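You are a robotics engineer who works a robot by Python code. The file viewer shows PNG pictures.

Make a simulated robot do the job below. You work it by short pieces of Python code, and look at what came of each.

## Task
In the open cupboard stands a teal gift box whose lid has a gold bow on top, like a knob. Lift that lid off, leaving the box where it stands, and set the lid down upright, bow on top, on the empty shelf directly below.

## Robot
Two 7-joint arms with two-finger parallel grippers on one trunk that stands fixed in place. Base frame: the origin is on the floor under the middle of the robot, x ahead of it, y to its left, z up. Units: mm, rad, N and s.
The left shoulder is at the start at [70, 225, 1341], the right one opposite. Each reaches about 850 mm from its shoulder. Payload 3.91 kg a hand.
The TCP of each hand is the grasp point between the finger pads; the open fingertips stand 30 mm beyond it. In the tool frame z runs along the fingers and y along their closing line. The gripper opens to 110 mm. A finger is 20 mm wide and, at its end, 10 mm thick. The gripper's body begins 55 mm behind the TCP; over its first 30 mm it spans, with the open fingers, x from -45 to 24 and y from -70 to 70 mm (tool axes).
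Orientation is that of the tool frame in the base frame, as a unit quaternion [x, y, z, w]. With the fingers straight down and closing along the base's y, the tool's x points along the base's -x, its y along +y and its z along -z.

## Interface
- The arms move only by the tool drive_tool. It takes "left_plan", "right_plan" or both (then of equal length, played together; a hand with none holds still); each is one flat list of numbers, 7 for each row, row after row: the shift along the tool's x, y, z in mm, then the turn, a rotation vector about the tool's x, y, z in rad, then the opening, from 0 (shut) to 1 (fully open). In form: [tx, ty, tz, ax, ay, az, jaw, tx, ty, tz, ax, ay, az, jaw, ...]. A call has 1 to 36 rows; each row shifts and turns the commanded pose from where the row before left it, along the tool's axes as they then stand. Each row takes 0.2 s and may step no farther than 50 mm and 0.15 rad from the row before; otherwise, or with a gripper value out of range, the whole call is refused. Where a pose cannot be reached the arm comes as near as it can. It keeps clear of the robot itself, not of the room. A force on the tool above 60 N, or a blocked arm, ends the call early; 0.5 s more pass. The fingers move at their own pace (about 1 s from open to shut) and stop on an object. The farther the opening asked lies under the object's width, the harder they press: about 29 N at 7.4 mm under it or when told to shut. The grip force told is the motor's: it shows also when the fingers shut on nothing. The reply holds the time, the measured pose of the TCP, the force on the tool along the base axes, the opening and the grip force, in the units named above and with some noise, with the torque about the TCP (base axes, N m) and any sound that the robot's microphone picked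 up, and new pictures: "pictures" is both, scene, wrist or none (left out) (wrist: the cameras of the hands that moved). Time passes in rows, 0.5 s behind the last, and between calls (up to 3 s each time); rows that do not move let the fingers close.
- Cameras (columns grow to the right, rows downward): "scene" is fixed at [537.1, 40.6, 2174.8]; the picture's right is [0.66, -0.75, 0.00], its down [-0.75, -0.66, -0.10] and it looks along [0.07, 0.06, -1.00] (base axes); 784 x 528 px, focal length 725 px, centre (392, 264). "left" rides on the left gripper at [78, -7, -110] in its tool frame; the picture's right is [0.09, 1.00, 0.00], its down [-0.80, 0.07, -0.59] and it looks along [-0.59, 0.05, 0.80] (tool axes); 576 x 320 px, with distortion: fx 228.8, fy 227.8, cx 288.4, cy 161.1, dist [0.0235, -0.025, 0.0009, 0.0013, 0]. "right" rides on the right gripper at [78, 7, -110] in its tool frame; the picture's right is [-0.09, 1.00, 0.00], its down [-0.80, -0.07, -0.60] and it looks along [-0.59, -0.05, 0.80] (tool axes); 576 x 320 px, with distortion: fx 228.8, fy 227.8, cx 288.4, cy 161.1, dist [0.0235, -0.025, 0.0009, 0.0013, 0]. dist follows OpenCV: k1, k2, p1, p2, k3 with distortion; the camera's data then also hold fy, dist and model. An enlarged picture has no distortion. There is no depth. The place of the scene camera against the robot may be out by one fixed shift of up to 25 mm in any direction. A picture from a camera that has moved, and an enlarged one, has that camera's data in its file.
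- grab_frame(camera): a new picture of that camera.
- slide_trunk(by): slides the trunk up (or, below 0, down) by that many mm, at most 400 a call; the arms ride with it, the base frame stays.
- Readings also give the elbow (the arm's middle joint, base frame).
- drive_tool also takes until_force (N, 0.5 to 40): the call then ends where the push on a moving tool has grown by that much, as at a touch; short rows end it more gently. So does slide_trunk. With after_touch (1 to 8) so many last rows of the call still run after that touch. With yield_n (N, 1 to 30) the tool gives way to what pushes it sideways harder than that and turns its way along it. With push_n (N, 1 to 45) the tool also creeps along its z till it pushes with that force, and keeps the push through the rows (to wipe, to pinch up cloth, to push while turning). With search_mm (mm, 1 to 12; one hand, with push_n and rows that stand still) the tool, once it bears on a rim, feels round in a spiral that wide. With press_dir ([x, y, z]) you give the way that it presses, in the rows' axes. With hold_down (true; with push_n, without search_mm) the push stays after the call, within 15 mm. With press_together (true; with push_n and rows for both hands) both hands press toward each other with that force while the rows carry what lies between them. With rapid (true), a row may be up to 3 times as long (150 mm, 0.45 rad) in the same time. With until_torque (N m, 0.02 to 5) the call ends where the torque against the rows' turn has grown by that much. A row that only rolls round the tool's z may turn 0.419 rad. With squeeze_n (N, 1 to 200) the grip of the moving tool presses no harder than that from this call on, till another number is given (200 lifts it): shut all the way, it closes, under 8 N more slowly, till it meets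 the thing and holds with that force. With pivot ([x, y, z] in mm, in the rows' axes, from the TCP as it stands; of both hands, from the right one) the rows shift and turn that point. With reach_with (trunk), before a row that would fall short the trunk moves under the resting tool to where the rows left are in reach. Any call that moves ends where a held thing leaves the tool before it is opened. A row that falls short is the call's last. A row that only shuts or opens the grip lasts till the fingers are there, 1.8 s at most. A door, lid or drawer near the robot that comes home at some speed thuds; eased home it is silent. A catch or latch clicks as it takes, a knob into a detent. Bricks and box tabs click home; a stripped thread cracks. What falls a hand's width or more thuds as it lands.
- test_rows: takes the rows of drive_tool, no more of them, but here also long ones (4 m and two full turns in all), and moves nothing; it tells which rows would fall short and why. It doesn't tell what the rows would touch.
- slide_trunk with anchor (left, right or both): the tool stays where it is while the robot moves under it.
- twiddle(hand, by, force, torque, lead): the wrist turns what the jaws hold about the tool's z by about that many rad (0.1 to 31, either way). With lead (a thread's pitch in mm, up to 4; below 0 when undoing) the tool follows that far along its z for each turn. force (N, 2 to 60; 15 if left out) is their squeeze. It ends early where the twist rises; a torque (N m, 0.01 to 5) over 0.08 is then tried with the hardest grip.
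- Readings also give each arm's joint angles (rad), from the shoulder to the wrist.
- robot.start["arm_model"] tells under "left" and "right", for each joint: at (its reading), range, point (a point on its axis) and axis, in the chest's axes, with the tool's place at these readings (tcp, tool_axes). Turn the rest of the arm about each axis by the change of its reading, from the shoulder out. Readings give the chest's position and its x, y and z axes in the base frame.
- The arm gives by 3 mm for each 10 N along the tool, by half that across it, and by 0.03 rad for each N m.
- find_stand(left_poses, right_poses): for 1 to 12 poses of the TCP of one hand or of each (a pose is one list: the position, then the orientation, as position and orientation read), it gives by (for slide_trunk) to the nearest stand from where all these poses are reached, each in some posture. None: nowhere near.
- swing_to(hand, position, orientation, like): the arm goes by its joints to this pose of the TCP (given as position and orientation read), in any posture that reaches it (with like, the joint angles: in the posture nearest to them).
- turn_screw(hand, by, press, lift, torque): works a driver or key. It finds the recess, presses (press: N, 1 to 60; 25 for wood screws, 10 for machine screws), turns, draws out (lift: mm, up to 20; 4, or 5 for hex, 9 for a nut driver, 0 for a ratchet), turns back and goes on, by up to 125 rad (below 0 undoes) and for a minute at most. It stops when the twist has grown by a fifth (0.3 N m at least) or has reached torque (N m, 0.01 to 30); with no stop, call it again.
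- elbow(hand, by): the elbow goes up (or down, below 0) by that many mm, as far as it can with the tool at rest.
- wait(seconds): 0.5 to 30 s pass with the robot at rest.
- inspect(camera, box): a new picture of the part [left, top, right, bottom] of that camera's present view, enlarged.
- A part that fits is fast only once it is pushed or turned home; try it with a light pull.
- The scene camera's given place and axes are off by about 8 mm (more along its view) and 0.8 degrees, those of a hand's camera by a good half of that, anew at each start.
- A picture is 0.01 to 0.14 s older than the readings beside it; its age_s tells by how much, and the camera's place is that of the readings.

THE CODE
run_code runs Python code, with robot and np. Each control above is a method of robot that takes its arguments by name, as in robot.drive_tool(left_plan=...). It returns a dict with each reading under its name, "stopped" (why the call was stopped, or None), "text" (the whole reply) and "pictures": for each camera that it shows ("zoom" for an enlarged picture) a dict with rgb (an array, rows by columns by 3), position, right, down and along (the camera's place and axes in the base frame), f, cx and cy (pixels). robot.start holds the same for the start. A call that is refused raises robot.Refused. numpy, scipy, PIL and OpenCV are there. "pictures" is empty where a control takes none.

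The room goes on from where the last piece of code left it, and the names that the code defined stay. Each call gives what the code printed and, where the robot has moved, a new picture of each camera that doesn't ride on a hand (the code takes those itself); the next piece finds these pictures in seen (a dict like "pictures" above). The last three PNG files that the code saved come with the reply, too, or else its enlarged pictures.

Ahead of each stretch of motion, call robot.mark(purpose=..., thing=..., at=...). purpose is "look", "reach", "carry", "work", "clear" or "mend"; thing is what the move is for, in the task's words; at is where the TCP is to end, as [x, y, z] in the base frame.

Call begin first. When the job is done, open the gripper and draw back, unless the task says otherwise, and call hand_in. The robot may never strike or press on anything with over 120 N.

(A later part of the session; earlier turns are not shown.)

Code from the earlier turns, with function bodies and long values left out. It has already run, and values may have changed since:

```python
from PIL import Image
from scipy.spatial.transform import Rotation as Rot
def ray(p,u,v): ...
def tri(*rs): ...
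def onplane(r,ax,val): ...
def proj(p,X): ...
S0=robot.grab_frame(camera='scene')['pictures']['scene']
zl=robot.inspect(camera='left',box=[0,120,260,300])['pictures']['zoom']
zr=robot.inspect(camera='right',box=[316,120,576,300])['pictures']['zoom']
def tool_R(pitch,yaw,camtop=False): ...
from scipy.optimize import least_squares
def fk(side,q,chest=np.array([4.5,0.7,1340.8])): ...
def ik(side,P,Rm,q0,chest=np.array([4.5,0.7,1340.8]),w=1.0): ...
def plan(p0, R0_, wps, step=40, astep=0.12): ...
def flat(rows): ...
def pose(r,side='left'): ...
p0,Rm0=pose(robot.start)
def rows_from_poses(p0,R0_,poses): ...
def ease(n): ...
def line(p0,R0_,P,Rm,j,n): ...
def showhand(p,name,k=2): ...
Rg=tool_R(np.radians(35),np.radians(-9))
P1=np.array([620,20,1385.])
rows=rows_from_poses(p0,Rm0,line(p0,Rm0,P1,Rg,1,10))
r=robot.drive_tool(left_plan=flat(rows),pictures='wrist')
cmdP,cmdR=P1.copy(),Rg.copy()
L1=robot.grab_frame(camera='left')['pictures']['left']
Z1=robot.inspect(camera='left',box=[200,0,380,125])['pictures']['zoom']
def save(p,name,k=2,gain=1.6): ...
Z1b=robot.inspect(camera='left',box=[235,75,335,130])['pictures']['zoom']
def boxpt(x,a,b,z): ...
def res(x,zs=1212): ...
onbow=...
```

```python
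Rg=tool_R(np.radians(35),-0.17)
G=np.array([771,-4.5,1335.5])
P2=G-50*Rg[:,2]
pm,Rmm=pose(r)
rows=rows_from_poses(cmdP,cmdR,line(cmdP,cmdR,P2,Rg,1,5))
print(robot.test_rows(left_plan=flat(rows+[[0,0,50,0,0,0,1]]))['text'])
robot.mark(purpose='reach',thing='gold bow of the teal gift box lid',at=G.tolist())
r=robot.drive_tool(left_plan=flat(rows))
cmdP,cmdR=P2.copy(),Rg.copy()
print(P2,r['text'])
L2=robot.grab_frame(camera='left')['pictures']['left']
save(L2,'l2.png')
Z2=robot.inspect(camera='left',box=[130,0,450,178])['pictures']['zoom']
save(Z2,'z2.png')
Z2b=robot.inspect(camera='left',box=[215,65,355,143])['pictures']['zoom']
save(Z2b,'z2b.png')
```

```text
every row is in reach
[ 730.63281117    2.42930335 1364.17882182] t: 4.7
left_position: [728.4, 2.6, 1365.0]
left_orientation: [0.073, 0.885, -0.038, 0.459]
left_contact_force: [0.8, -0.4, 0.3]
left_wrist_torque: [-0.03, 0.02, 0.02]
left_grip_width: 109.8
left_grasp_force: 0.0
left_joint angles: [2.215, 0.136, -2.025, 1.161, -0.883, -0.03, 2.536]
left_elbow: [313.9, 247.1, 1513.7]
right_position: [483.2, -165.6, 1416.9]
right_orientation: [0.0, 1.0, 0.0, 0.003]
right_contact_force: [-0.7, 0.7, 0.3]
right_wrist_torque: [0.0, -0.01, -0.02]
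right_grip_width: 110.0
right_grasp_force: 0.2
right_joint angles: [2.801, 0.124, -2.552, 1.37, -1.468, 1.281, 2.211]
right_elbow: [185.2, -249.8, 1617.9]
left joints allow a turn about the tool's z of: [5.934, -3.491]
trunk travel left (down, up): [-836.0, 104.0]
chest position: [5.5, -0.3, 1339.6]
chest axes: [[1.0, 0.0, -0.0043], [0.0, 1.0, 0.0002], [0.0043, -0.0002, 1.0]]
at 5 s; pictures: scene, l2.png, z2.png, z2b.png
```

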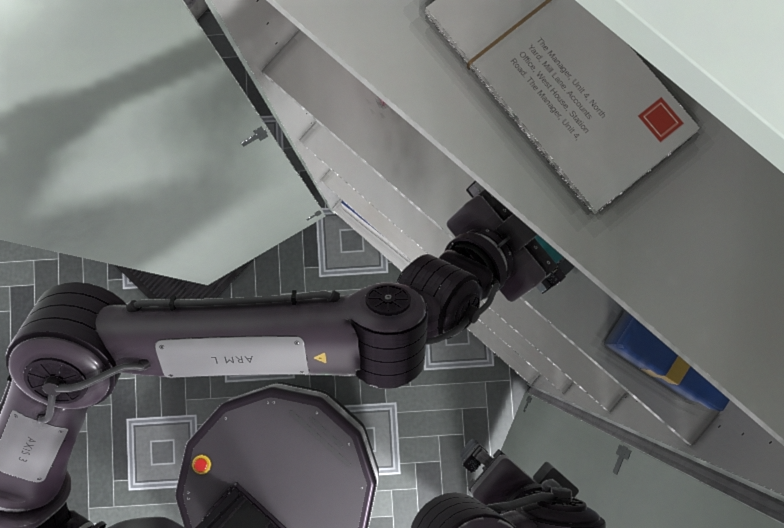

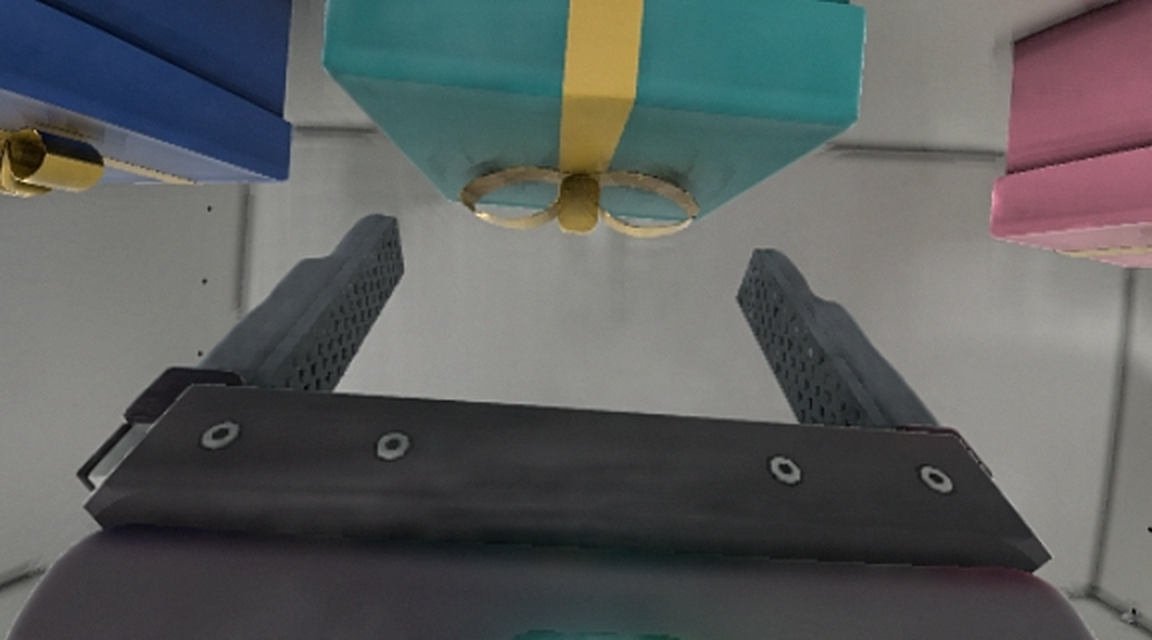

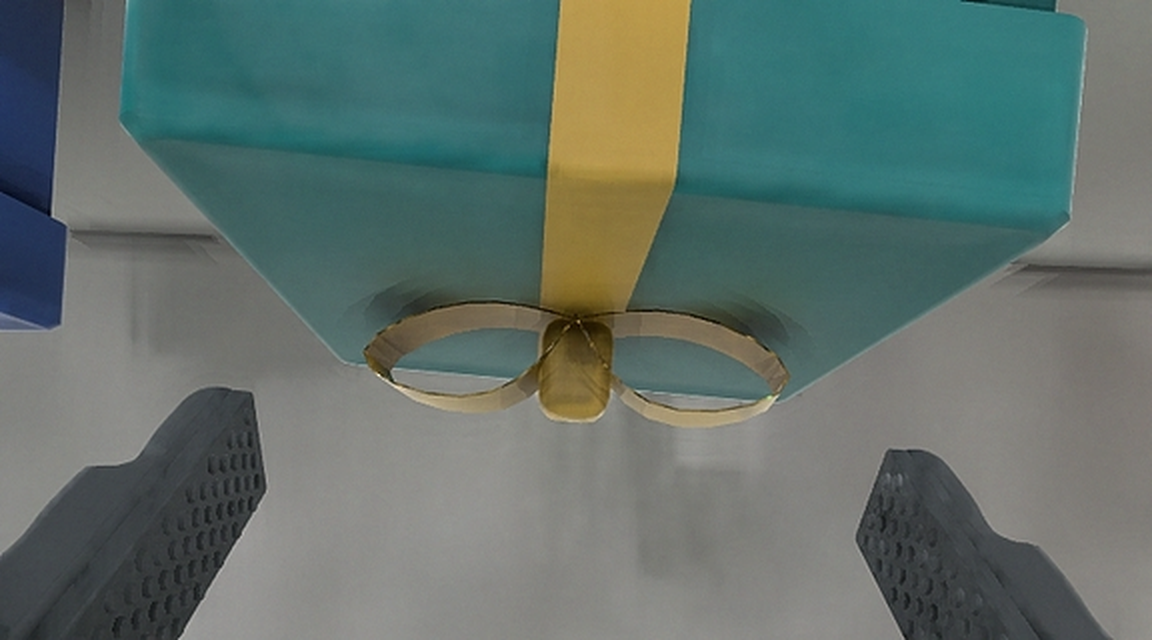

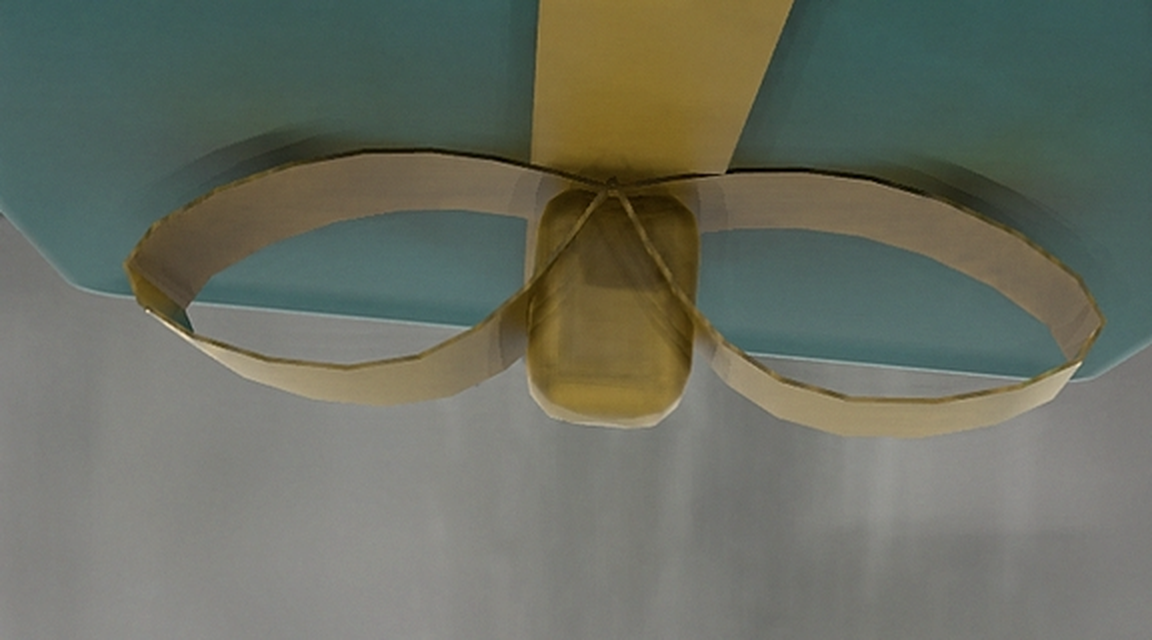

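```python
def T(p,u,v): return ray(p,u/2,v/2)
print('loop R',tri(T(Z1b,148,325),T(Z2b,124,266)))
print('loop L',tri(T(Z1b,992,382),T(Z2b,1105,324)))
print('base',tri(T(Z1b,572,258),T(Z2b,613,183)))
print('knot top',tri(T(Z1b,565,468),T(Z2b,605,427)))
print('lid FR top',tri(T(Z1,213,372),T(Z2,120,122)))
print('lid FL top',tri(T(Z1,916,442),T(Z2,1070,220)))
print('lid FL bot',tri(T(Z1,927,294),T(Z2,1086,20)))
print('lid RR top',tri(T(Z1b,55,330),T(Z2b,80,288)))
print('lid RL top',tri(T(Z1b,1042,423),T(Z2b,1088,378)))
print('ribbon edge',tri(T(Z1,524,409),T(Z2,545,178)),tri(T(Z1,618,418),T(Z2,675,190)))
print('backwall',tri(T(Z1,50,375),T(Z2,75,233)))
pm,Rmm=pose(r)
for a in [10,-10]:
  for b in [-55,55]:
    print(a,b,proj(Z2,pm+Rmm@np.array([a,b,30]))*2)
for (u,v),b in [((252,392),-55),((266,490),-55),((888,450),55),((856,540),55)]:
    o,d=T(Z2,u,v);o=Rmm.T@(o-pm);d=Rmm.T@d
    print((o+d*(b-o[1])/d[1]).round(1),(o+d*(30-o[2])/d[2]).round(1))
```

```text
loop R (array([ 778. ,  -55. , 1317.8]), [0.2, 0.2])
loop L (array([ 761.5,   40.1, 1323.3]), [0.3, 0.3])
base (array([ 772.8,   -5.7, 1309.4]), [0.6, 0.6])
knot top (array([ 641.4,   12.8, 1355.6]), [0.1, 0.1])
lid FR top (array([ 703.7,  -63.7, 1305.5]), [0.3, 0.3])
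lid FL top (array([ 720.4,   72.7, 1309. ]), [0.1, 0.1])
lid FL bot (array([ 720.7,   72.8, 1280.1]), [0.2, 0.2])
lid RR top (array([ 852. ,  -91.1, 1302.7]), [0.3, 0.3])
lid RL top (array([ 840.4,   48.6, 1311.2]), [0.2, 0.2])
ribbon edge (array([ 714.7,   -3.9, 1307.1]), [0.5, 0.5]) (array([ 711.6,   15.3, 1309.6]), [0.7, 0.7])
backwall (array([ 838.1, -178.2, 1264.8]), [3.8, 3.8])
10 -55 [276.57553916 411.00175125]
10 55 [860.07368867 457.43007486]
-10 -55 [289.43961878 503.94675012]
-10 55 [831.39784405 544.08001188]
[ 18.3 -55.   19.6] [ 13.4 -59.   30. ]
[ -0.4 -55.   19. ] [ -7.2 -59.2  30. ]
[16.9 55.  19.8] [12.  59.8 30. ]
[-2.3 55.  20. ] [-8.6 59.7 30. ]
at 5 s; pictures: none, as the robot has not moved
```

```python
ZRf=robot.inspect(camera='right',box=[130,80,450,258])
rr=ZRf;ZRf=ZRf['pictures']['zoom'];save(ZRf,'zrf.png')
ZLf=robot.inspect(camera='left',box=[130,80,450,258])['pictures']['zoom'];save(ZLf,'zlf.png',gain=2.2)
print(rr['text'])
def res2(x):
    cx,cy,yaw,W,D,zt,h=x[:7];o=[]
    def P(p,w):
        q=dict(p);Rw=Rot.from_rotvec(w).as_matrix()
        for k in ['right','down','along']: q[k]=Rw@p[k]
        return q
    w0=x[7:10];w1=x[10:13]
    A,Ab,B,Bb=P(Z1,w0),P(Z1b,w0),P(Z2,w0+w1),P(Z2b,w0+w1)
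    lw,lo,lz,bz,rw=x[13:18]
    obs=[(A,(-D/2,-W/2,zt-h),(224,215),2),(A,(-D/2,W/2,zt-h),(928,294),2),(A,(-D/2,-W/2,zt),(211,375),3),(A,(-D/2,W/2,zt),(919,449),3),(A,(D/2,-W/2,zt),(319,531),3),(A,(D/2,W/2,zt),(765,572),3),
     (B,(-D/2,W/2,zt-h),(1088,16),3),(B,(-D/2,-W/2,zt),(117,130),4),(B,(-D/2,W/2,zt),(1073,228),4),(Bb,(D/2,-W/2,zt),(72,290),6),(Bb,(D/2,W/2,zt),(1094,381),6),
     (Ab,(-lo,-lw,zt+lz),(148,325),2),(Ab,(-lo,lw,zt+lz),(992,382),2),(Bb,(-lo,-lw,zt+lz),(124,266),2),(Bb,(-lo,lw,zt+lz),(1105,324),2),
     (Ab,(-lo,0,zt+bz),(572,258),2),(Bb,(-lo,0,zt+bz),(613,183),2),
     (A,(-D/2,-rw,zt),(524,409),1.5),(A,(-D/2,rw,zt),(618,418),1.5),(B,(-D/2,-rw,zt),(545,178),2),(B,(-D/2,rw,zt),(675,190),2)]
    for p,(a,b,z),uv,sg in obs: o+=list((proj(p,boxpt(x,a,b,z))*2-np.array(uv))/sg)
    o+=list(w0/0.008)+list(w1/0.004)
    return o
s=least_squares(res2,[786,-7,-0.17,142,136,1306,31,0,0,0,0,0,0,47,10,12,2,10],x_scale=[1,1,.01,1,1,1,1]+[.01]*6+[1]*5)
np.set_printoptions(suppress=True,linewidth=150)
print(s.x.round(3));print(np.round(s.fun,1));print(np.sqrt(np.diag(np.linalg.inv(s.jac.T@s.jac))).round(3))
```

```text
1.79 times; it has an f, cx and cy of its own
[ 776.454   -3.696   -0.172  136.618  133.    1310.349   30.126    0.006   -0.006    0.007    0.008   -0.002   -0.005   46.043    6.034   11.574
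    1.204    9.204]
[-1.7  2.7 -0.7 -2.1  0.2  2.3 -1.1 -1.7 -1.6  0.8 -2.3 -1.2 -0.2 -1.  -0.9  2.8 -0.1 -1.6 -1.3  1.7  0.  -1.6 -1.2 -2.7 -0.2  2.6 -1.3 -2.8 -3.1
  2.7  3.9 -0.2  5.4  0.7 -0.   0.2  0.5 -0.2 -0.1 -0.3 -0.6 -0.9  0.8 -0.8  0.8  2.1 -0.5 -1.2]
[1.534 1.24  0.006 0.846 1.781 0.715 0.307 0.002 0.003 0.004 0.002 0.002 0.002 0.413 2.034 0.503 0.573 0.154]
at 5 s; pictures: zrf.png, zlf.png
```

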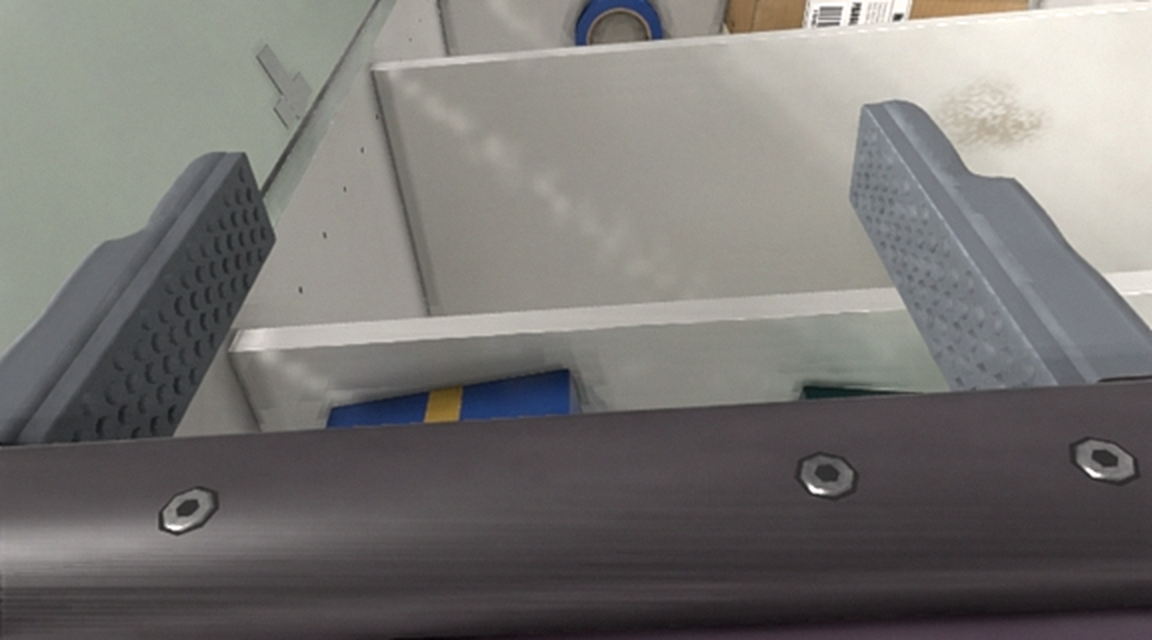

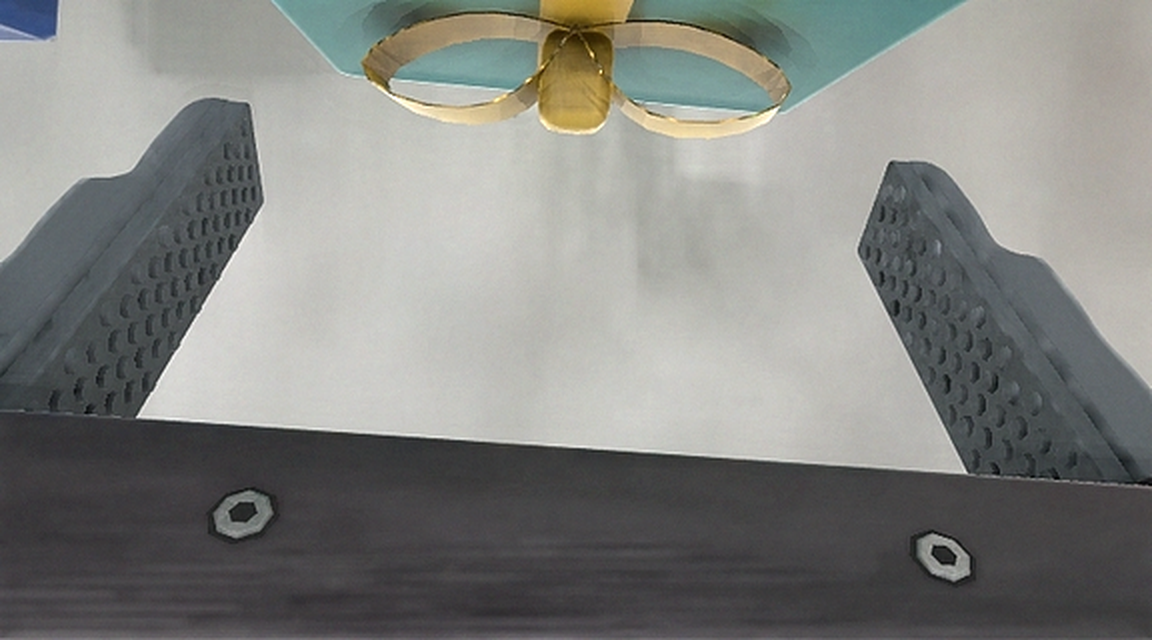

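```python
def tocam(p,side,rd):
    P,R=pose(rd,side);q=dict(p)
    q['position']=R.T@(p['position']-P)
    for k in ['right','down','along']: q[k]=R.T@p[k]
    return q
CL=tocam(ZLf,'left',r);CR=tocam(ZRf,'right',r)
print(CL['position'],CL['along'],CR['position'],CR['along'])
CL['position']=np.array([78,-7,-110.]);CR['position']=np.array([78,7,-110.])
def pert(p,e):
    q=dict(p);Rw=Rot.from_rotvec(e[3:6]).as_matrix()
    for k in ['right','down','along']: q[k]=Rw@p[k]
    q['position']=p['position']+e[0]*p['right']+e[1]*p['down']+e[2]*p['along'];return q
def dl(p,a,b,uv):
    A=proj(p,a)*2;B=proj(p,b)*2;t=(B-A)/np.linalg.norm(B-A);w=np.array(uv)-A;return t[0]*w[1]-t[1]*w[0]
def res3(x,fixz=None):
    A=pert(CL,x[:6]);B=pert(CR,x[6:12]);zt,hw,hy,sx,sy,sz,x0=x[12:19];o=[]
    for p,tips,edges,scr in [(A,[(247,103),(263,202),(890,162),(858,250)],[(137,417),(968,472)],[(242,514),(943,556)]),(B,[(245,153),(275,238),(865,106),(850,199)],[(174,436),(951,390)],[(188,510),(827,475)])]:
        for (a,b),uv in zip([(1,-1),(-1,-1),(1,1),(-1,1)],tips): o+=list((proj(p,[x0+a*hw,b*hy,zt])*2-uv)/2)
        for b,uv in zip([-1,1],edges): o.append(dl(p,[x0-hw,b*hy,zt],[x0-hw,b*hy,-20],uv)/2)
        for b,uv in zip([-1,1],scr): o+=list((proj(p,[sx,b*sy,sz])*2-uv)/1.5)
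    for e in (x[:6],x[6:12]): o+=list(e/np.array([2.5,2.5,4,.006,.006,.006]))
    o+=[(hw-10)/1,(hy-55)/0.5,x0/0.3,(zt-30)/(fixz or 10)]
    return o
for fz in [None,1]:
    s3=least_squares(res3,[0]*12+[30,10,55,24,30,-55,0],args=(fz,),x_scale=([1]*3+[.003]*3)*2+[1]*7)
    print(s3.x.round(3),s3.cost);print(np.round(s3.fun,1))
```

```text
[  78.40432876   -5.94350696 -109.34704366] [-0.59011669  0.04951848  0.80578515] [  77.43800016    5.2        -110.566614  ] [-0.59077972 -0.0509      0.80515914]
[  0.162   1.882   8.113  -0.001  -0.006  -0.007   2.657   3.319   2.692   0.001  -0.007  -0.006  24.968   9.505  55.393  24.891  24.274 -69.228
   0.099] 9.592161362048165
[ 0.7  1.   0.1  0.3  0.  -0.8 -0.2  0.1 -0.6  0.1 -0.  -0.   0.  -0.   0.1 -0.3  0.6  1.  -0.8 -0.2  0.1  0.3 -0.4  0.6  0.  -0.  -0.   0.1  0.1
  0.8  2.  -0.1 -1.  -1.1  1.1  1.3  0.7  0.2 -1.1 -1.  -0.5  0.8  0.3 -0.5]
[  0.165  -0.333  10.779  -0.001  -0.005  -0.007   2.663   1.113   5.335   0.001  -0.005  -0.006  29.263   9.562  55.678  24.948  24.374 -65.562
   0.066] 11.42760101314813
[ 0.8  1.   0.2  0.3 -0.1 -0.8 -0.3  0.1 -0.7  0.1 -0.  -0.   0.  -0.   0.2 -0.3  0.6  1.  -0.9 -0.2  0.1  0.3 -0.4  0.7  0.  -0.  -0.   0.1  0.1
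 -0.1  2.7 -0.1 -0.8 -1.1  1.1  0.4  1.3  0.2 -0.9 -1.  -0.4  1.4  0.2 -0.7]
at 5 s; pictures: none, as the robot has not moved
```

```python
E=np.array([0.16,0.8,9.3,-0.001,-0.0055,-0.007])
def cal(p,Rtool=None):
    Rt=cmdR if Rtool is None else Rtool
    e=E.copy();e[3:]=Rt@E[3:];return pert(p,e)
raw=dict(Z1=Z1,Z1b=Z1b,Z2=Z2,Z2b=Z2b)
Z1,Z1b,Z2,Z2b=[cal(raw[k]) for k in ['Z1','Z1b','Z2','Z2b']]
s=least_squares(res2,[786,-7,-0.17,142,136,1306,31,0,0,0,0,0,0,47,10,12,2,10],x_scale=[1,1,.01,1,1,1,1]+[.01]*6+[1]*5)
print(s.x.round(3),s.cost)
x=s.x;n=np.array([np.cos(x[2]),np.sin(x[2]),0])
for off in (0,):
  print('Z2 loops',onbow(Z2b,124/2,266/2,-10),onbow(Z2b,1105/2,324/2,-10),'knot',onbow(Z2b,528/2,350/2,-8),onbow(Z2b,693/2,360/2,-8),onbow(Z2b,605/2,427/2,5),'base',onbow(Z2b,613/2,183/2,-10), 'ribbon edge',onbow(Z2,610/2,184/2,-x[4]/2))
  print('Z1 loops',onbow(Z1b,148/2,325/2,-10),onbow(Z1b,992/2,382/2,-10),'knot',onbow(Z1b,497/2,400/2,-8),onbow(Z1b,643/2,400/2,-8),onbow(Z1b,565/2,468/2,5),'base',onbow(Z1b,572/2,258/2,-10),'ribbon edge',onbow(Z1,571/2,413.5/2,-x[4]/2))
w=robot.grab_frame(camera='left');print(w['text'])
```

```text
[ 785.819   -4.231   -0.171  136.591  133.158 1311.44    30.112    0.011   -0.002    0.003    0.009   -0.002   -0.004   46.043    6.083   11.594
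    1.226    9.202] 74.99725871220468
Z2 loops [ 768.2  -47.5 1325. ] [ 783.6   41.5 1322.1] knot [ 776.5  -11.4 1328.9] [ 779.1    3.7 1328.5] [ 790.7   -5.5 1333.2] base [ 775.6   -4.6 1313.5] ribbon edge [ 720.     6.2 1311.3]
Z1 loops [ 768.   -48.6 1324.8] [ 783.4   40.6 1322.6] knot [ 776.3  -12.2 1329. ] [ 779.     3.3 1327.6] [ 790.6   -6.2 1333.4] base [ 775.5   -5.1 1313.6] ribbon edge [ 719.9    5.6 1311.3]
taken
at 5 s; pictures: none, as the robot has not moved
```

```python
G=np.array([773,-4.3,1339.])
rows=rows_from_poses(cmdP,cmdR,line(cmdP,cmdR,G,Rg,1,4))
robot.mark(purpose='reach',thing='gold bow of the teal gift box lid',at=G.tolist())
r=robot.drive_tool(left_plan=flat(rows),until_force=4)
cmdP=G.copy()
print(r['stopped'],r['text'])
L3=robot.grab_frame(camera='left')['pictures']['left'];save(L3,'l3.png')
Z3=robot.inspect(camera='left',box=[160,50,416,192])['pictures']['zoom'];save(Z3,'z3.png',gain=1.8)
```

```text
None t: 7.8
left_position: [771.8, -4.1, 1341.8]
left_orientation: [0.073, 0.885, -0.038, 0.458]
left_contact_force: [0.4, 0.0, -0.4]
left_wrist_torque: [0.01, -0.04, 0.0]
left_grip_width: 109.8
left_grasp_force: 0.1
left_joint angles: [2.101, 0.03, -2.053, 0.923, -0.822, 0.01, 2.45]
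left_elbow: [332.2, 215.9, 1485.3]
right_position: [483.3, -166.7, 1416.4]
right_orientation: [0.0, 1.0, 0.0, 0.003]
right_contact_force: [0.1, -0.3, -0.5]
right_wrist_torque: [-0.01, 0.0, 0.0]
right_grip_width: 110.0
right_grasp_force: 0.1
right_joint angles: [2.801, 0.124, -2.552, 1.37, -1.468, 1.281, 2.211]
right_elbow: [185.2, -249.8, 1617.9]
left joints allow a turn about the tool's z of: [5.76, -3.142]
trunk travel left (down, up): [-836.0, 104.0]
chest position: [4.9, -0.1, 1341.0]
chest axes: [[1.0, 0.0, -0.0047], [0.0, 1.0, 0.0004], [0.0047, -0.0004, 1.0]]
at 8 s; pictures: scene, l3.png, z3.png
```

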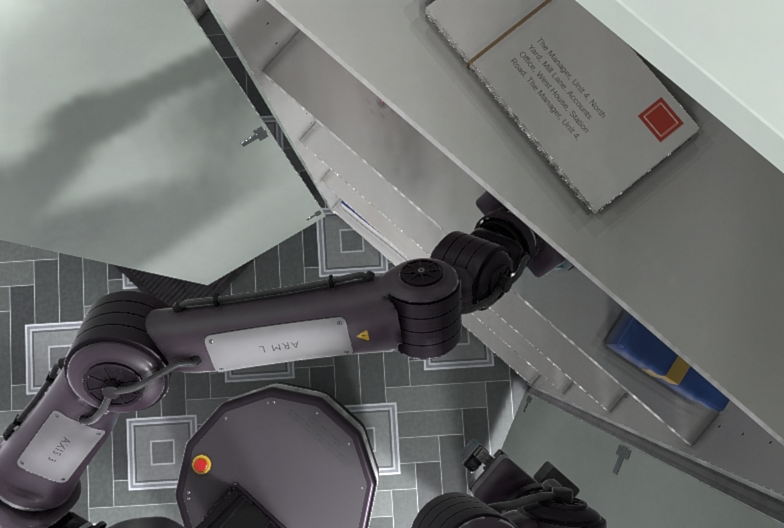

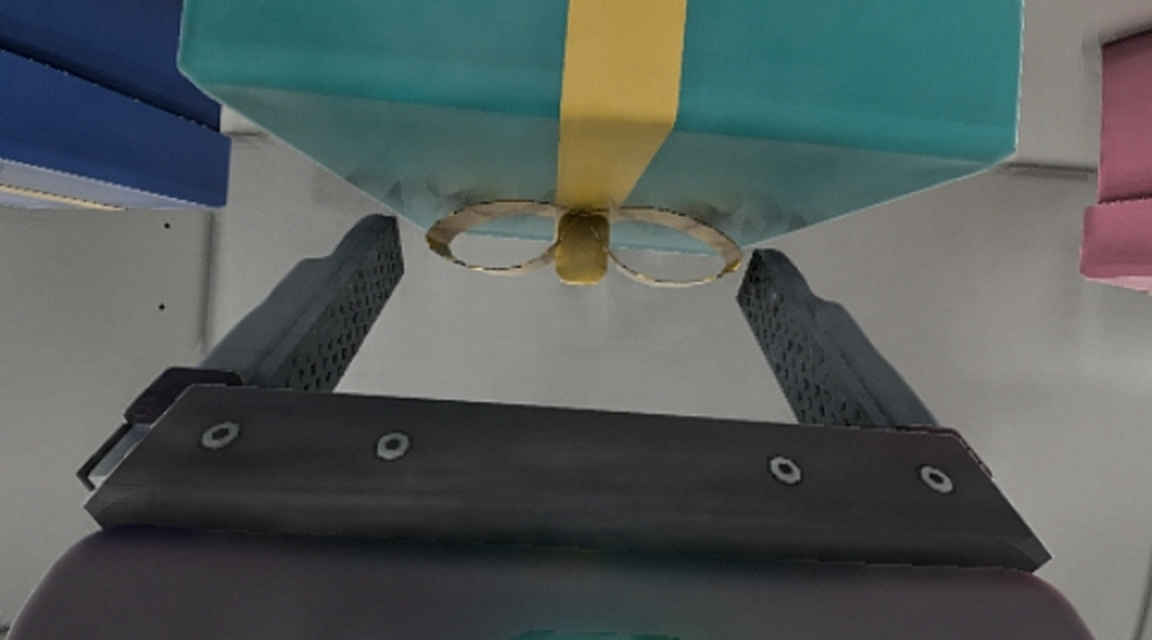

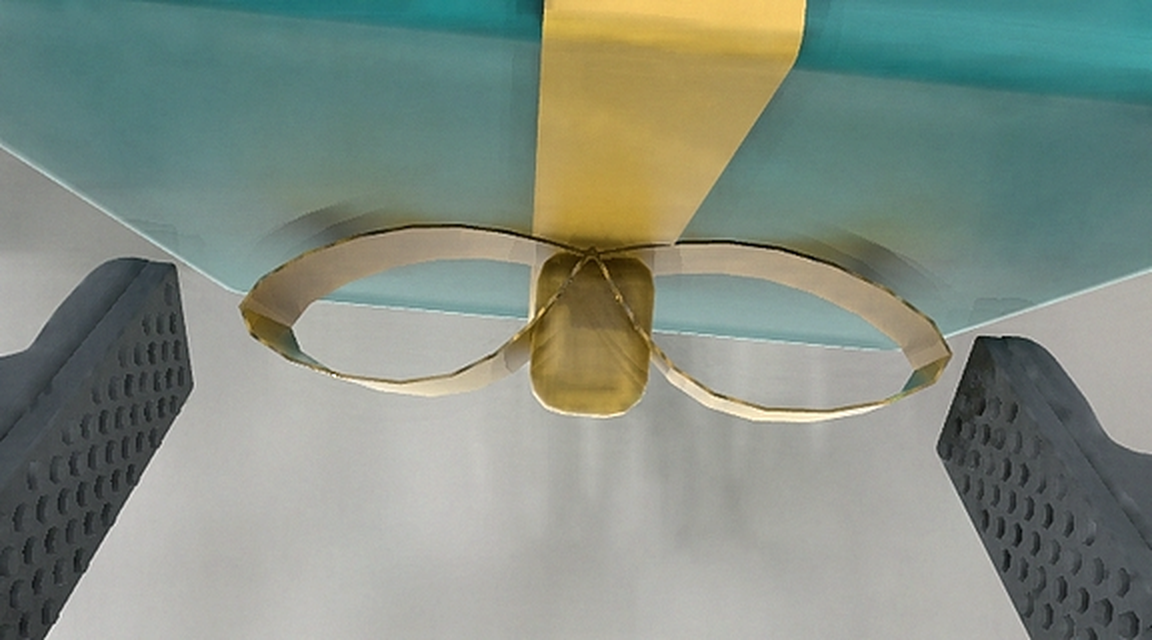

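```python
Z3c=cal(Z3);L3c=cal(L3)
pm,Rmm=pose(r)
print('loopR',tri(T(Z1b,148,325),T(Z2b,124,266),T(Z3c,240,307)))
print('loopL',tri(T(Z1b,992,382),T(Z2b,1105,324),T(Z3c,952,355)))
print('FR',tri(T(Z1,213,372),T(Z2,120,122),T(L3c,178,66)),'FL',tri(T(Z1,916,442),T(Z2,1070,220),T(L3c,1016,153)))
print('Z3 loops',onbow(Z3c,120,153.5,-10),onbow(Z3c,476,177.5,-10),'knot',onbow(Z3c,532/2,340/2,-8),onbow(Z3c,651/2,350/2,-8),onbow(Z3c,590/2,416/2,0),'base',onbow(Z3c,592/2,252/2,-10))
for (u,v),b in [((176,263),-55),((194,384),-55),((980,337),55),((937,450),55)]:
    o,d=T(Z3c,u,v);ot=Rmm.T@(o-pm);dt=Rmm.T@d;X=ot+dt*(b-ot[1])/dt[1];print(X.round(1),(pm+Rmm@X).round(1))
print('knot in tool',Rmm.T@(onbow(Z3c,591.5/2,345/2,0)-pm))
```

```text
loopR (array([ 782.7,  -53.1, 1321.7]), [0.0, 0.2, 0.2])
loopL (array([ 778.1,   40.7, 1323.4]), [0.5, 0.2, 0.5])
FR (array([ 712.7,  -63.4, 1307.8]), [0.9, 0.1, 0.8]) FL (array([ 732.4,   73.1, 1309.2]), [0.6, 0.3, 0.5])
Z3 loops [ 768.4  -46.2 1323.8] [ 783.6   42.1 1322.1] knot [ 776.5  -11.1 1324.5] [ 779.1    3.9 1324.5] [ 785.9   -4.  1333.1] base [ 775.7   -4.3 1313.2]
[ 10.1 -55.   29.2] [ 780.5  -61.3 1316.7]
[ -8.8 -55.   29.2] [ 791.3  -63.1 1332.2]
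[11.7 55.  24.6] [ 793.9   48.  1318. ]
[-7.4 55.  25. ] [ 805.2   46.1 1333.3]
knot in tool [ 6.92643009  1.90939364 21.89586222]
at 8 s; pictures: none, as the robot has not moved
```

```python
d=np.array([1.8,1.6,2.8])
G2=cmdP+cmdR@d
robot.mark(purpose='reach',thing='gold bow of the teal gift box lid',at=G2.tolist())
r=robot.drive_tool(left_plan=flat([list(d)+[0,0,0,0.92],[0,0,0,0,0,0,0]]),squeeze_n=16)
cmdP=G2.copy()
print(G2,r['stopped'],r['text'])
L4=robot.grab_frame(camera='left')['pictures']['left'];save(L4,'l4.png')
Z4=robot.inspect(camera='left',box=[160,50,416,192])['pictures']['zoom'];save(Z4,'z4.png',gain=1.8)
```

```text
[ 774.51369958   -2.93643514 1335.9195123 ] None t: 9.3
left_position: [775.0, -2.1, 1338.7]
left_orientation: [0.073, 0.885, -0.04, 0.458]
left_contact_force: [-0.7, 0.4, 0.5]
left_wrist_torque: [-0.05, -0.02, -0.02]
left_grip_width: 93.1
left_grasp_force: 13.8
left_joint angles: [2.103, 0.031, -2.079, 0.93, -0.799, 0.021, 2.466]
left_elbow: [334.1, 216.4, 1483.1]
right_position: [483.4, -166.7, 1416.3]
right_orientation: [-0.001, 1.0, 0.0, 0.003]
right_contact_force: [0.7, -0.6, -0.7]
right_wrist_torque: [0.01, 0.02, 0.01]
right_grip_width: 110.0
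right_grasp_force: 0.0
right_joint angles: [2.8, 0.129, -2.546, 1.374, -1.466, 1.274, 2.218]
right_elbow: [183.6, -253.7, 1619.9]
left joints allow a turn about the tool's z of: [5.76, -3.142]
trunk travel left (down, up): [-836.0, 104.0]
chest position: [5.9, 0.1, 1341.7]
chest axes: [[1.0, 0.0, -0.0047], [0.0, 1.0, 0.0004], [0.0047, -0.0004, 1.0]]
at 9 s; pictures: scene, l4.png, z4.png
```

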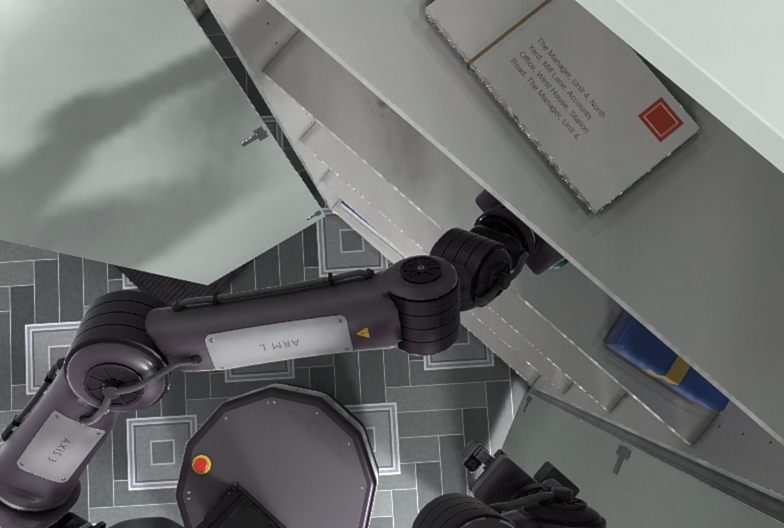

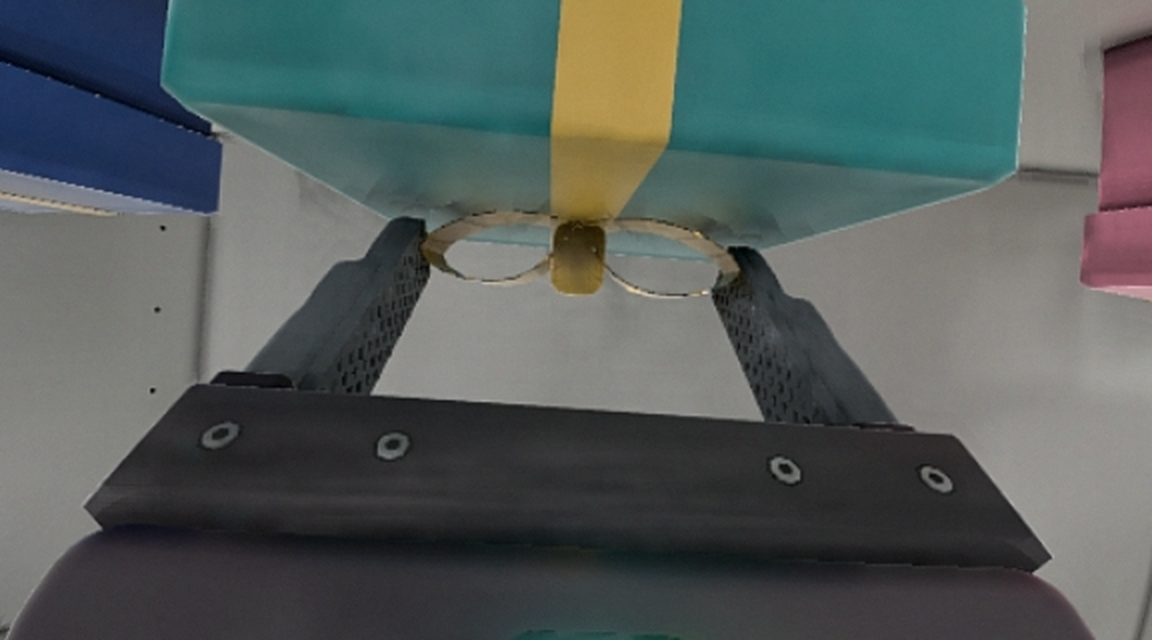

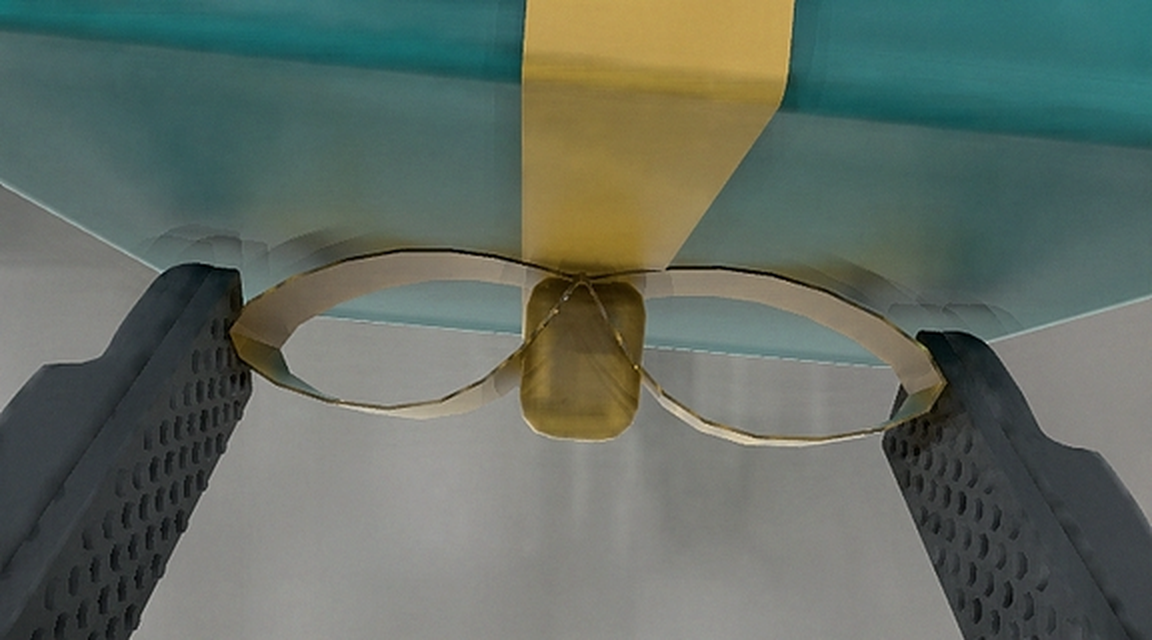

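```python
U=cmdP+np.array([0,0,48.])
poses=[(cmdP+np.array([0,0,z]),cmdR,0) for z in [3,8,15,23,32,41,48]]
rows=rows_from_poses(cmdP,cmdR,poses)
print(robot.test_rows(left_plan=flat(rows))['text'])
robot.mark(purpose='carry',thing='lid of the teal gift box',at=U.tolist())
r=robot.drive_tool(left_plan=flat(rows))
cmdP=U.copy()
print(U,r['stopped'],r['text'])
L5=robot.grab_frame(camera='left')['pictures']['left'];save(L5,'l5.png')
R5=robot.grab_frame(camera='right')['pictures']['right'];save(R5,'r5.png',gain=1.3)
ZS5=robot.inspect(camera='scene',box=[460,170,600,290])['pictures']['zoom'];save(ZS5,'zs5.png',k=1,gain=1.2)
```

```text
every row is in reach
[ 774.51369958   -2.93643514 1383.9195123 ] None t: 11.2
left_position: [773.1, -3.8, 1385.7]
left_orientation: [0.074, 0.885, -0.04, 0.458]
left_contact_force: [0.0, -0.7, -0.4]
left_wrist_torque: [0.0, -0.02, 0.04]
left_grip_width: 93.1
left_grasp_force: 13.9
left_joint angles: [2.147, -0.012, -2.049, 0.817, -0.864, 0.105, 2.41]
left_elbow: [323.3, 202.3, 1498.7]
right_position: [483.3, -166.8, 1416.3]
right_orientation: [-0.001, 1.0, 0.0, 0.003]
right_contact_force: [-0.6, 0.4, 0.4]
right_wrist_torque: [0.02, -0.02, 0.03]
right_grip_width: 110.0
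right_grasp_force: 0.1
right_joint angles: [2.8, 0.129, -2.546, 1.374, -1.466, 1.274, 2.218]
right_elbow: [183.6, -253.7, 1619.9]
left joints allow a turn about the tool's z of: [5.76, -3.142]
trunk travel left (down, up): [-836.0, 104.0]
chest position: [5.8, 0.0, 1341.7]
chest axes: [[1.0, 0.0, -0.0047], [0.0, 1.0, 0.0005], [0.0047, -0.0005, 1.0]]
at 11 s; pictures: scene, l5.png, r5.png, zs5.png
```

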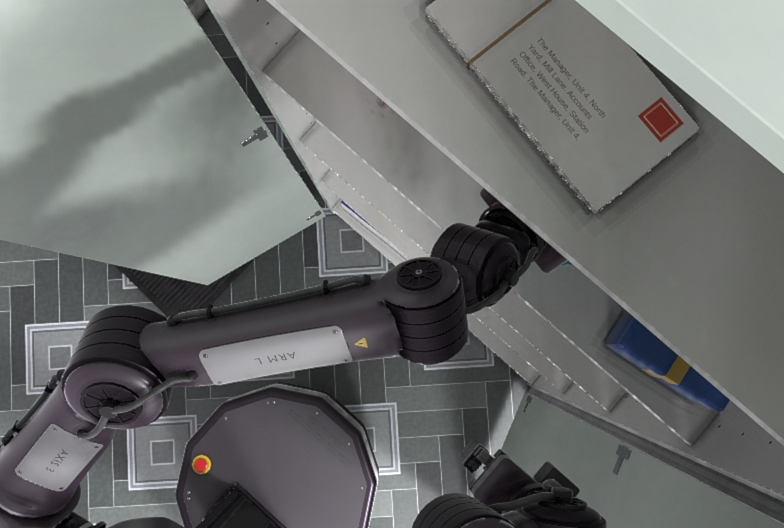

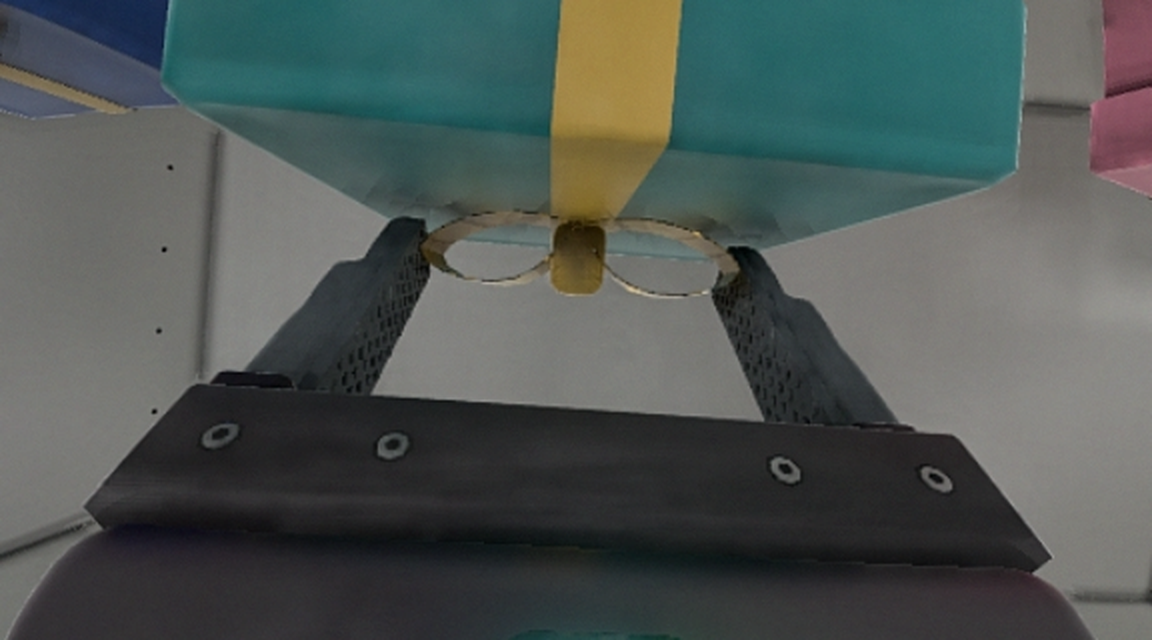

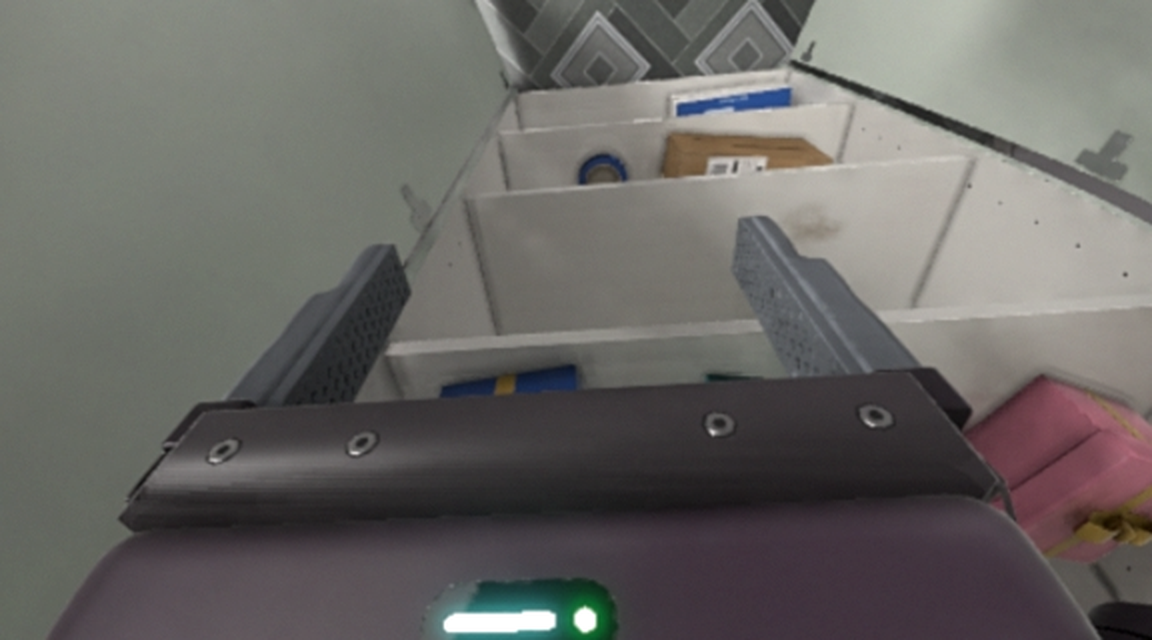

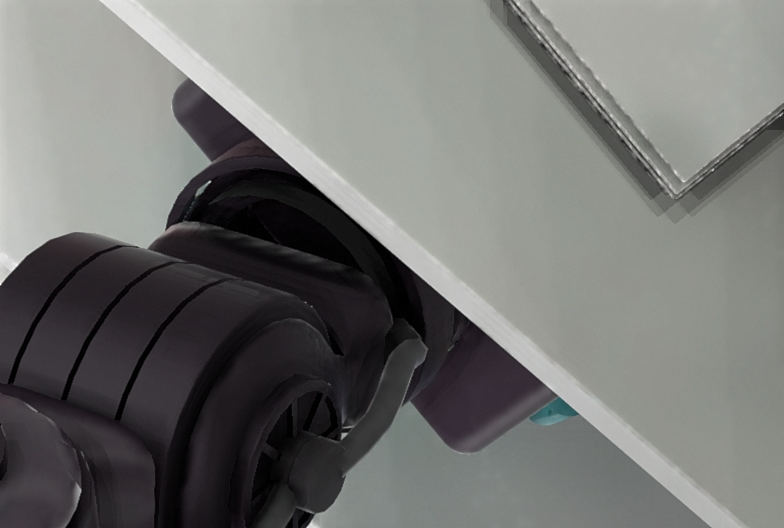

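```python
print('left door',onplane(ray(S0,325,207),2,60),onplane(ray(S0,205,284),2,60))
print('right door',onplane(ray(S0,529,385),2,60),onplane(ray(S0,500,450),2,60))
O=np.array([530,40,1380.])
poses=line(cmdP,cmdR,O,cmdR,0,9)
rows=rows_from_poses(cmdP,cmdR,poses)
print(robot.test_rows(left_plan=flat(rows))['text'])
q=np.array(r['left_joint angles'])
for P,Rm,_ in poses:
    q,e=ik('left',P,Rm,q)
print(q.round(2),e,fk('left',q)[2].round())
qq=Rot.from_matrix(cmdR).as_quat().tolist()
print(robot.find_stand(left_poses=[[530,40,980]+qq,[770,-3,890]+qq])['text'])
ch=np.array([5,0,941.])
for P,Rm,_ in line(O-[0,0,400],cmdR,np.array([770,-3,890.]),cmdR,0,9):
    q,e=ik('left',P,Rm,q,chest=ch)
print(q.round(2),e,fk('left',q,ch)[2].round())
```

```text
left door [691.1 438.8  60. ] [290.  550.7  60. ]
right door [ 691.1 -349.4   60. ] [ 496.2 -405.6   60. ]
every row is in reach
[ 2.48  0.49 -1.85  1.98 -1.17 -0.13  2.93] 0.00040860158835601606 [[  69.  156. 1341.]
 [  69.  226. 1341.]
 [ 118.  268. 1404.]
 [ 240.  351. 1555.]
 [ 322.   78. 1540.]
 [ 377.   66. 1489.]
 [ 421.   59. 1457.]]
by: -300.0
[ 2.03  0.05 -2.1   0.99 -0.74 -0.07  2.48] 0.0012178702415607862 [[  70.  155.  941.]
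 [  70.  225.  941.]
 [ 151.  230.  981.]
 [ 344.  223. 1066.]
 [ 559.   36. 1045.]
 [ 617.   23.  999.]
 [ 661.   16.  967.]]
at 11 s; pictures: scene
```

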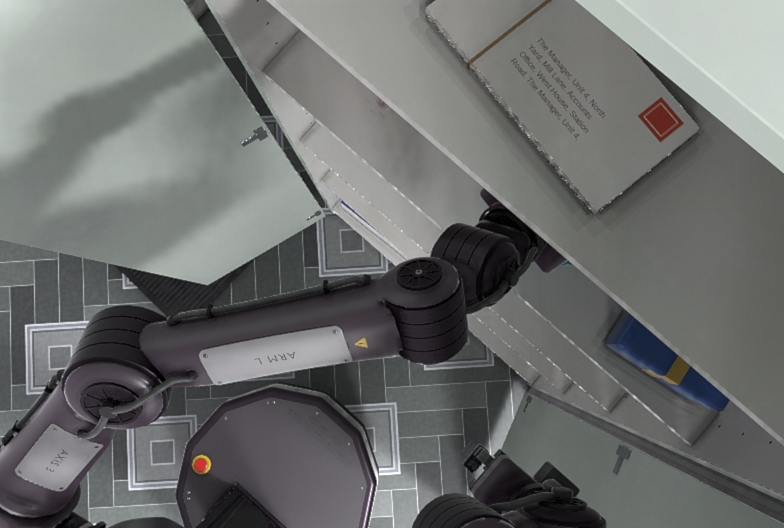

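```python
O=np.array([532,36,1384.])
rows=rows_from_poses(cmdP,cmdR,line(cmdP,cmdR,O,cmdR,0,10))
robot.mark(purpose='carry',thing='lid of the teal gift box',at=O.tolist())
r=robot.drive_tool(left_plan=flat(rows))
cmdP=O.copy()
print(r['stopped'],r['text'])
L6=robot.grab_frame(camera='left')['pictures']['left'];save(L6,'l6.png')
ZS6=robot.inspect(camera='scene',box=[340,150,620,340])['pictures']['zoom'];save(ZS6,'zs6.png',k=1,gain=1.2)
R6=robot.grab_frame(camera='right')['pictures']['right'];save(R6,'r6.png',gain=1.3)
```

```text
None t: 14.2
left_position: [529.1, 34.3, 1385.4]
left_orientation: [0.072, 0.885, -0.04, 0.459]
left_contact_force: [-0.2, -0.5, 1.3]
left_wrist_torque: [-0.01, 0.03, 0.0]
left_grip_width: 93.1
left_grasp_force: 14.4
left_joint angles: [2.52, 0.476, -1.852, 1.984, -1.175, -0.103, 2.957]
left_elbow: [233.7, 345.9, 1560.6]
right_position: [484.1, -165.3, 1416.9]
right_orientation: [-0.001, 1.0, 0.0, 0.003]
right_contact_force: [-0.6, -0.2, 0.2]
right_wrist_torque: [0.03, 0.01, 0.01]
right_grip_width: 110.0
right_grasp_force: 0.1
right_joint angles: [2.798, 0.12, -2.555, 1.367, -1.466, 1.283, 2.211]
right_elbow: [188.0, -252.1, 1617.3]
left joints allow a turn about the tool's z of: [6.109, -0.175]
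trunk travel left (down, up): [-836.0, 104.0]
chest position: [5.7, 0.4, 1339.4]
chest axes: [[1.0, 0.0, -0.0036], [0.0, 1.0, -0.0001], [0.0036, 0.0001, 1.0]]
at 14 s; pictures: scene, l6.png, zs6.png, r6.png
```

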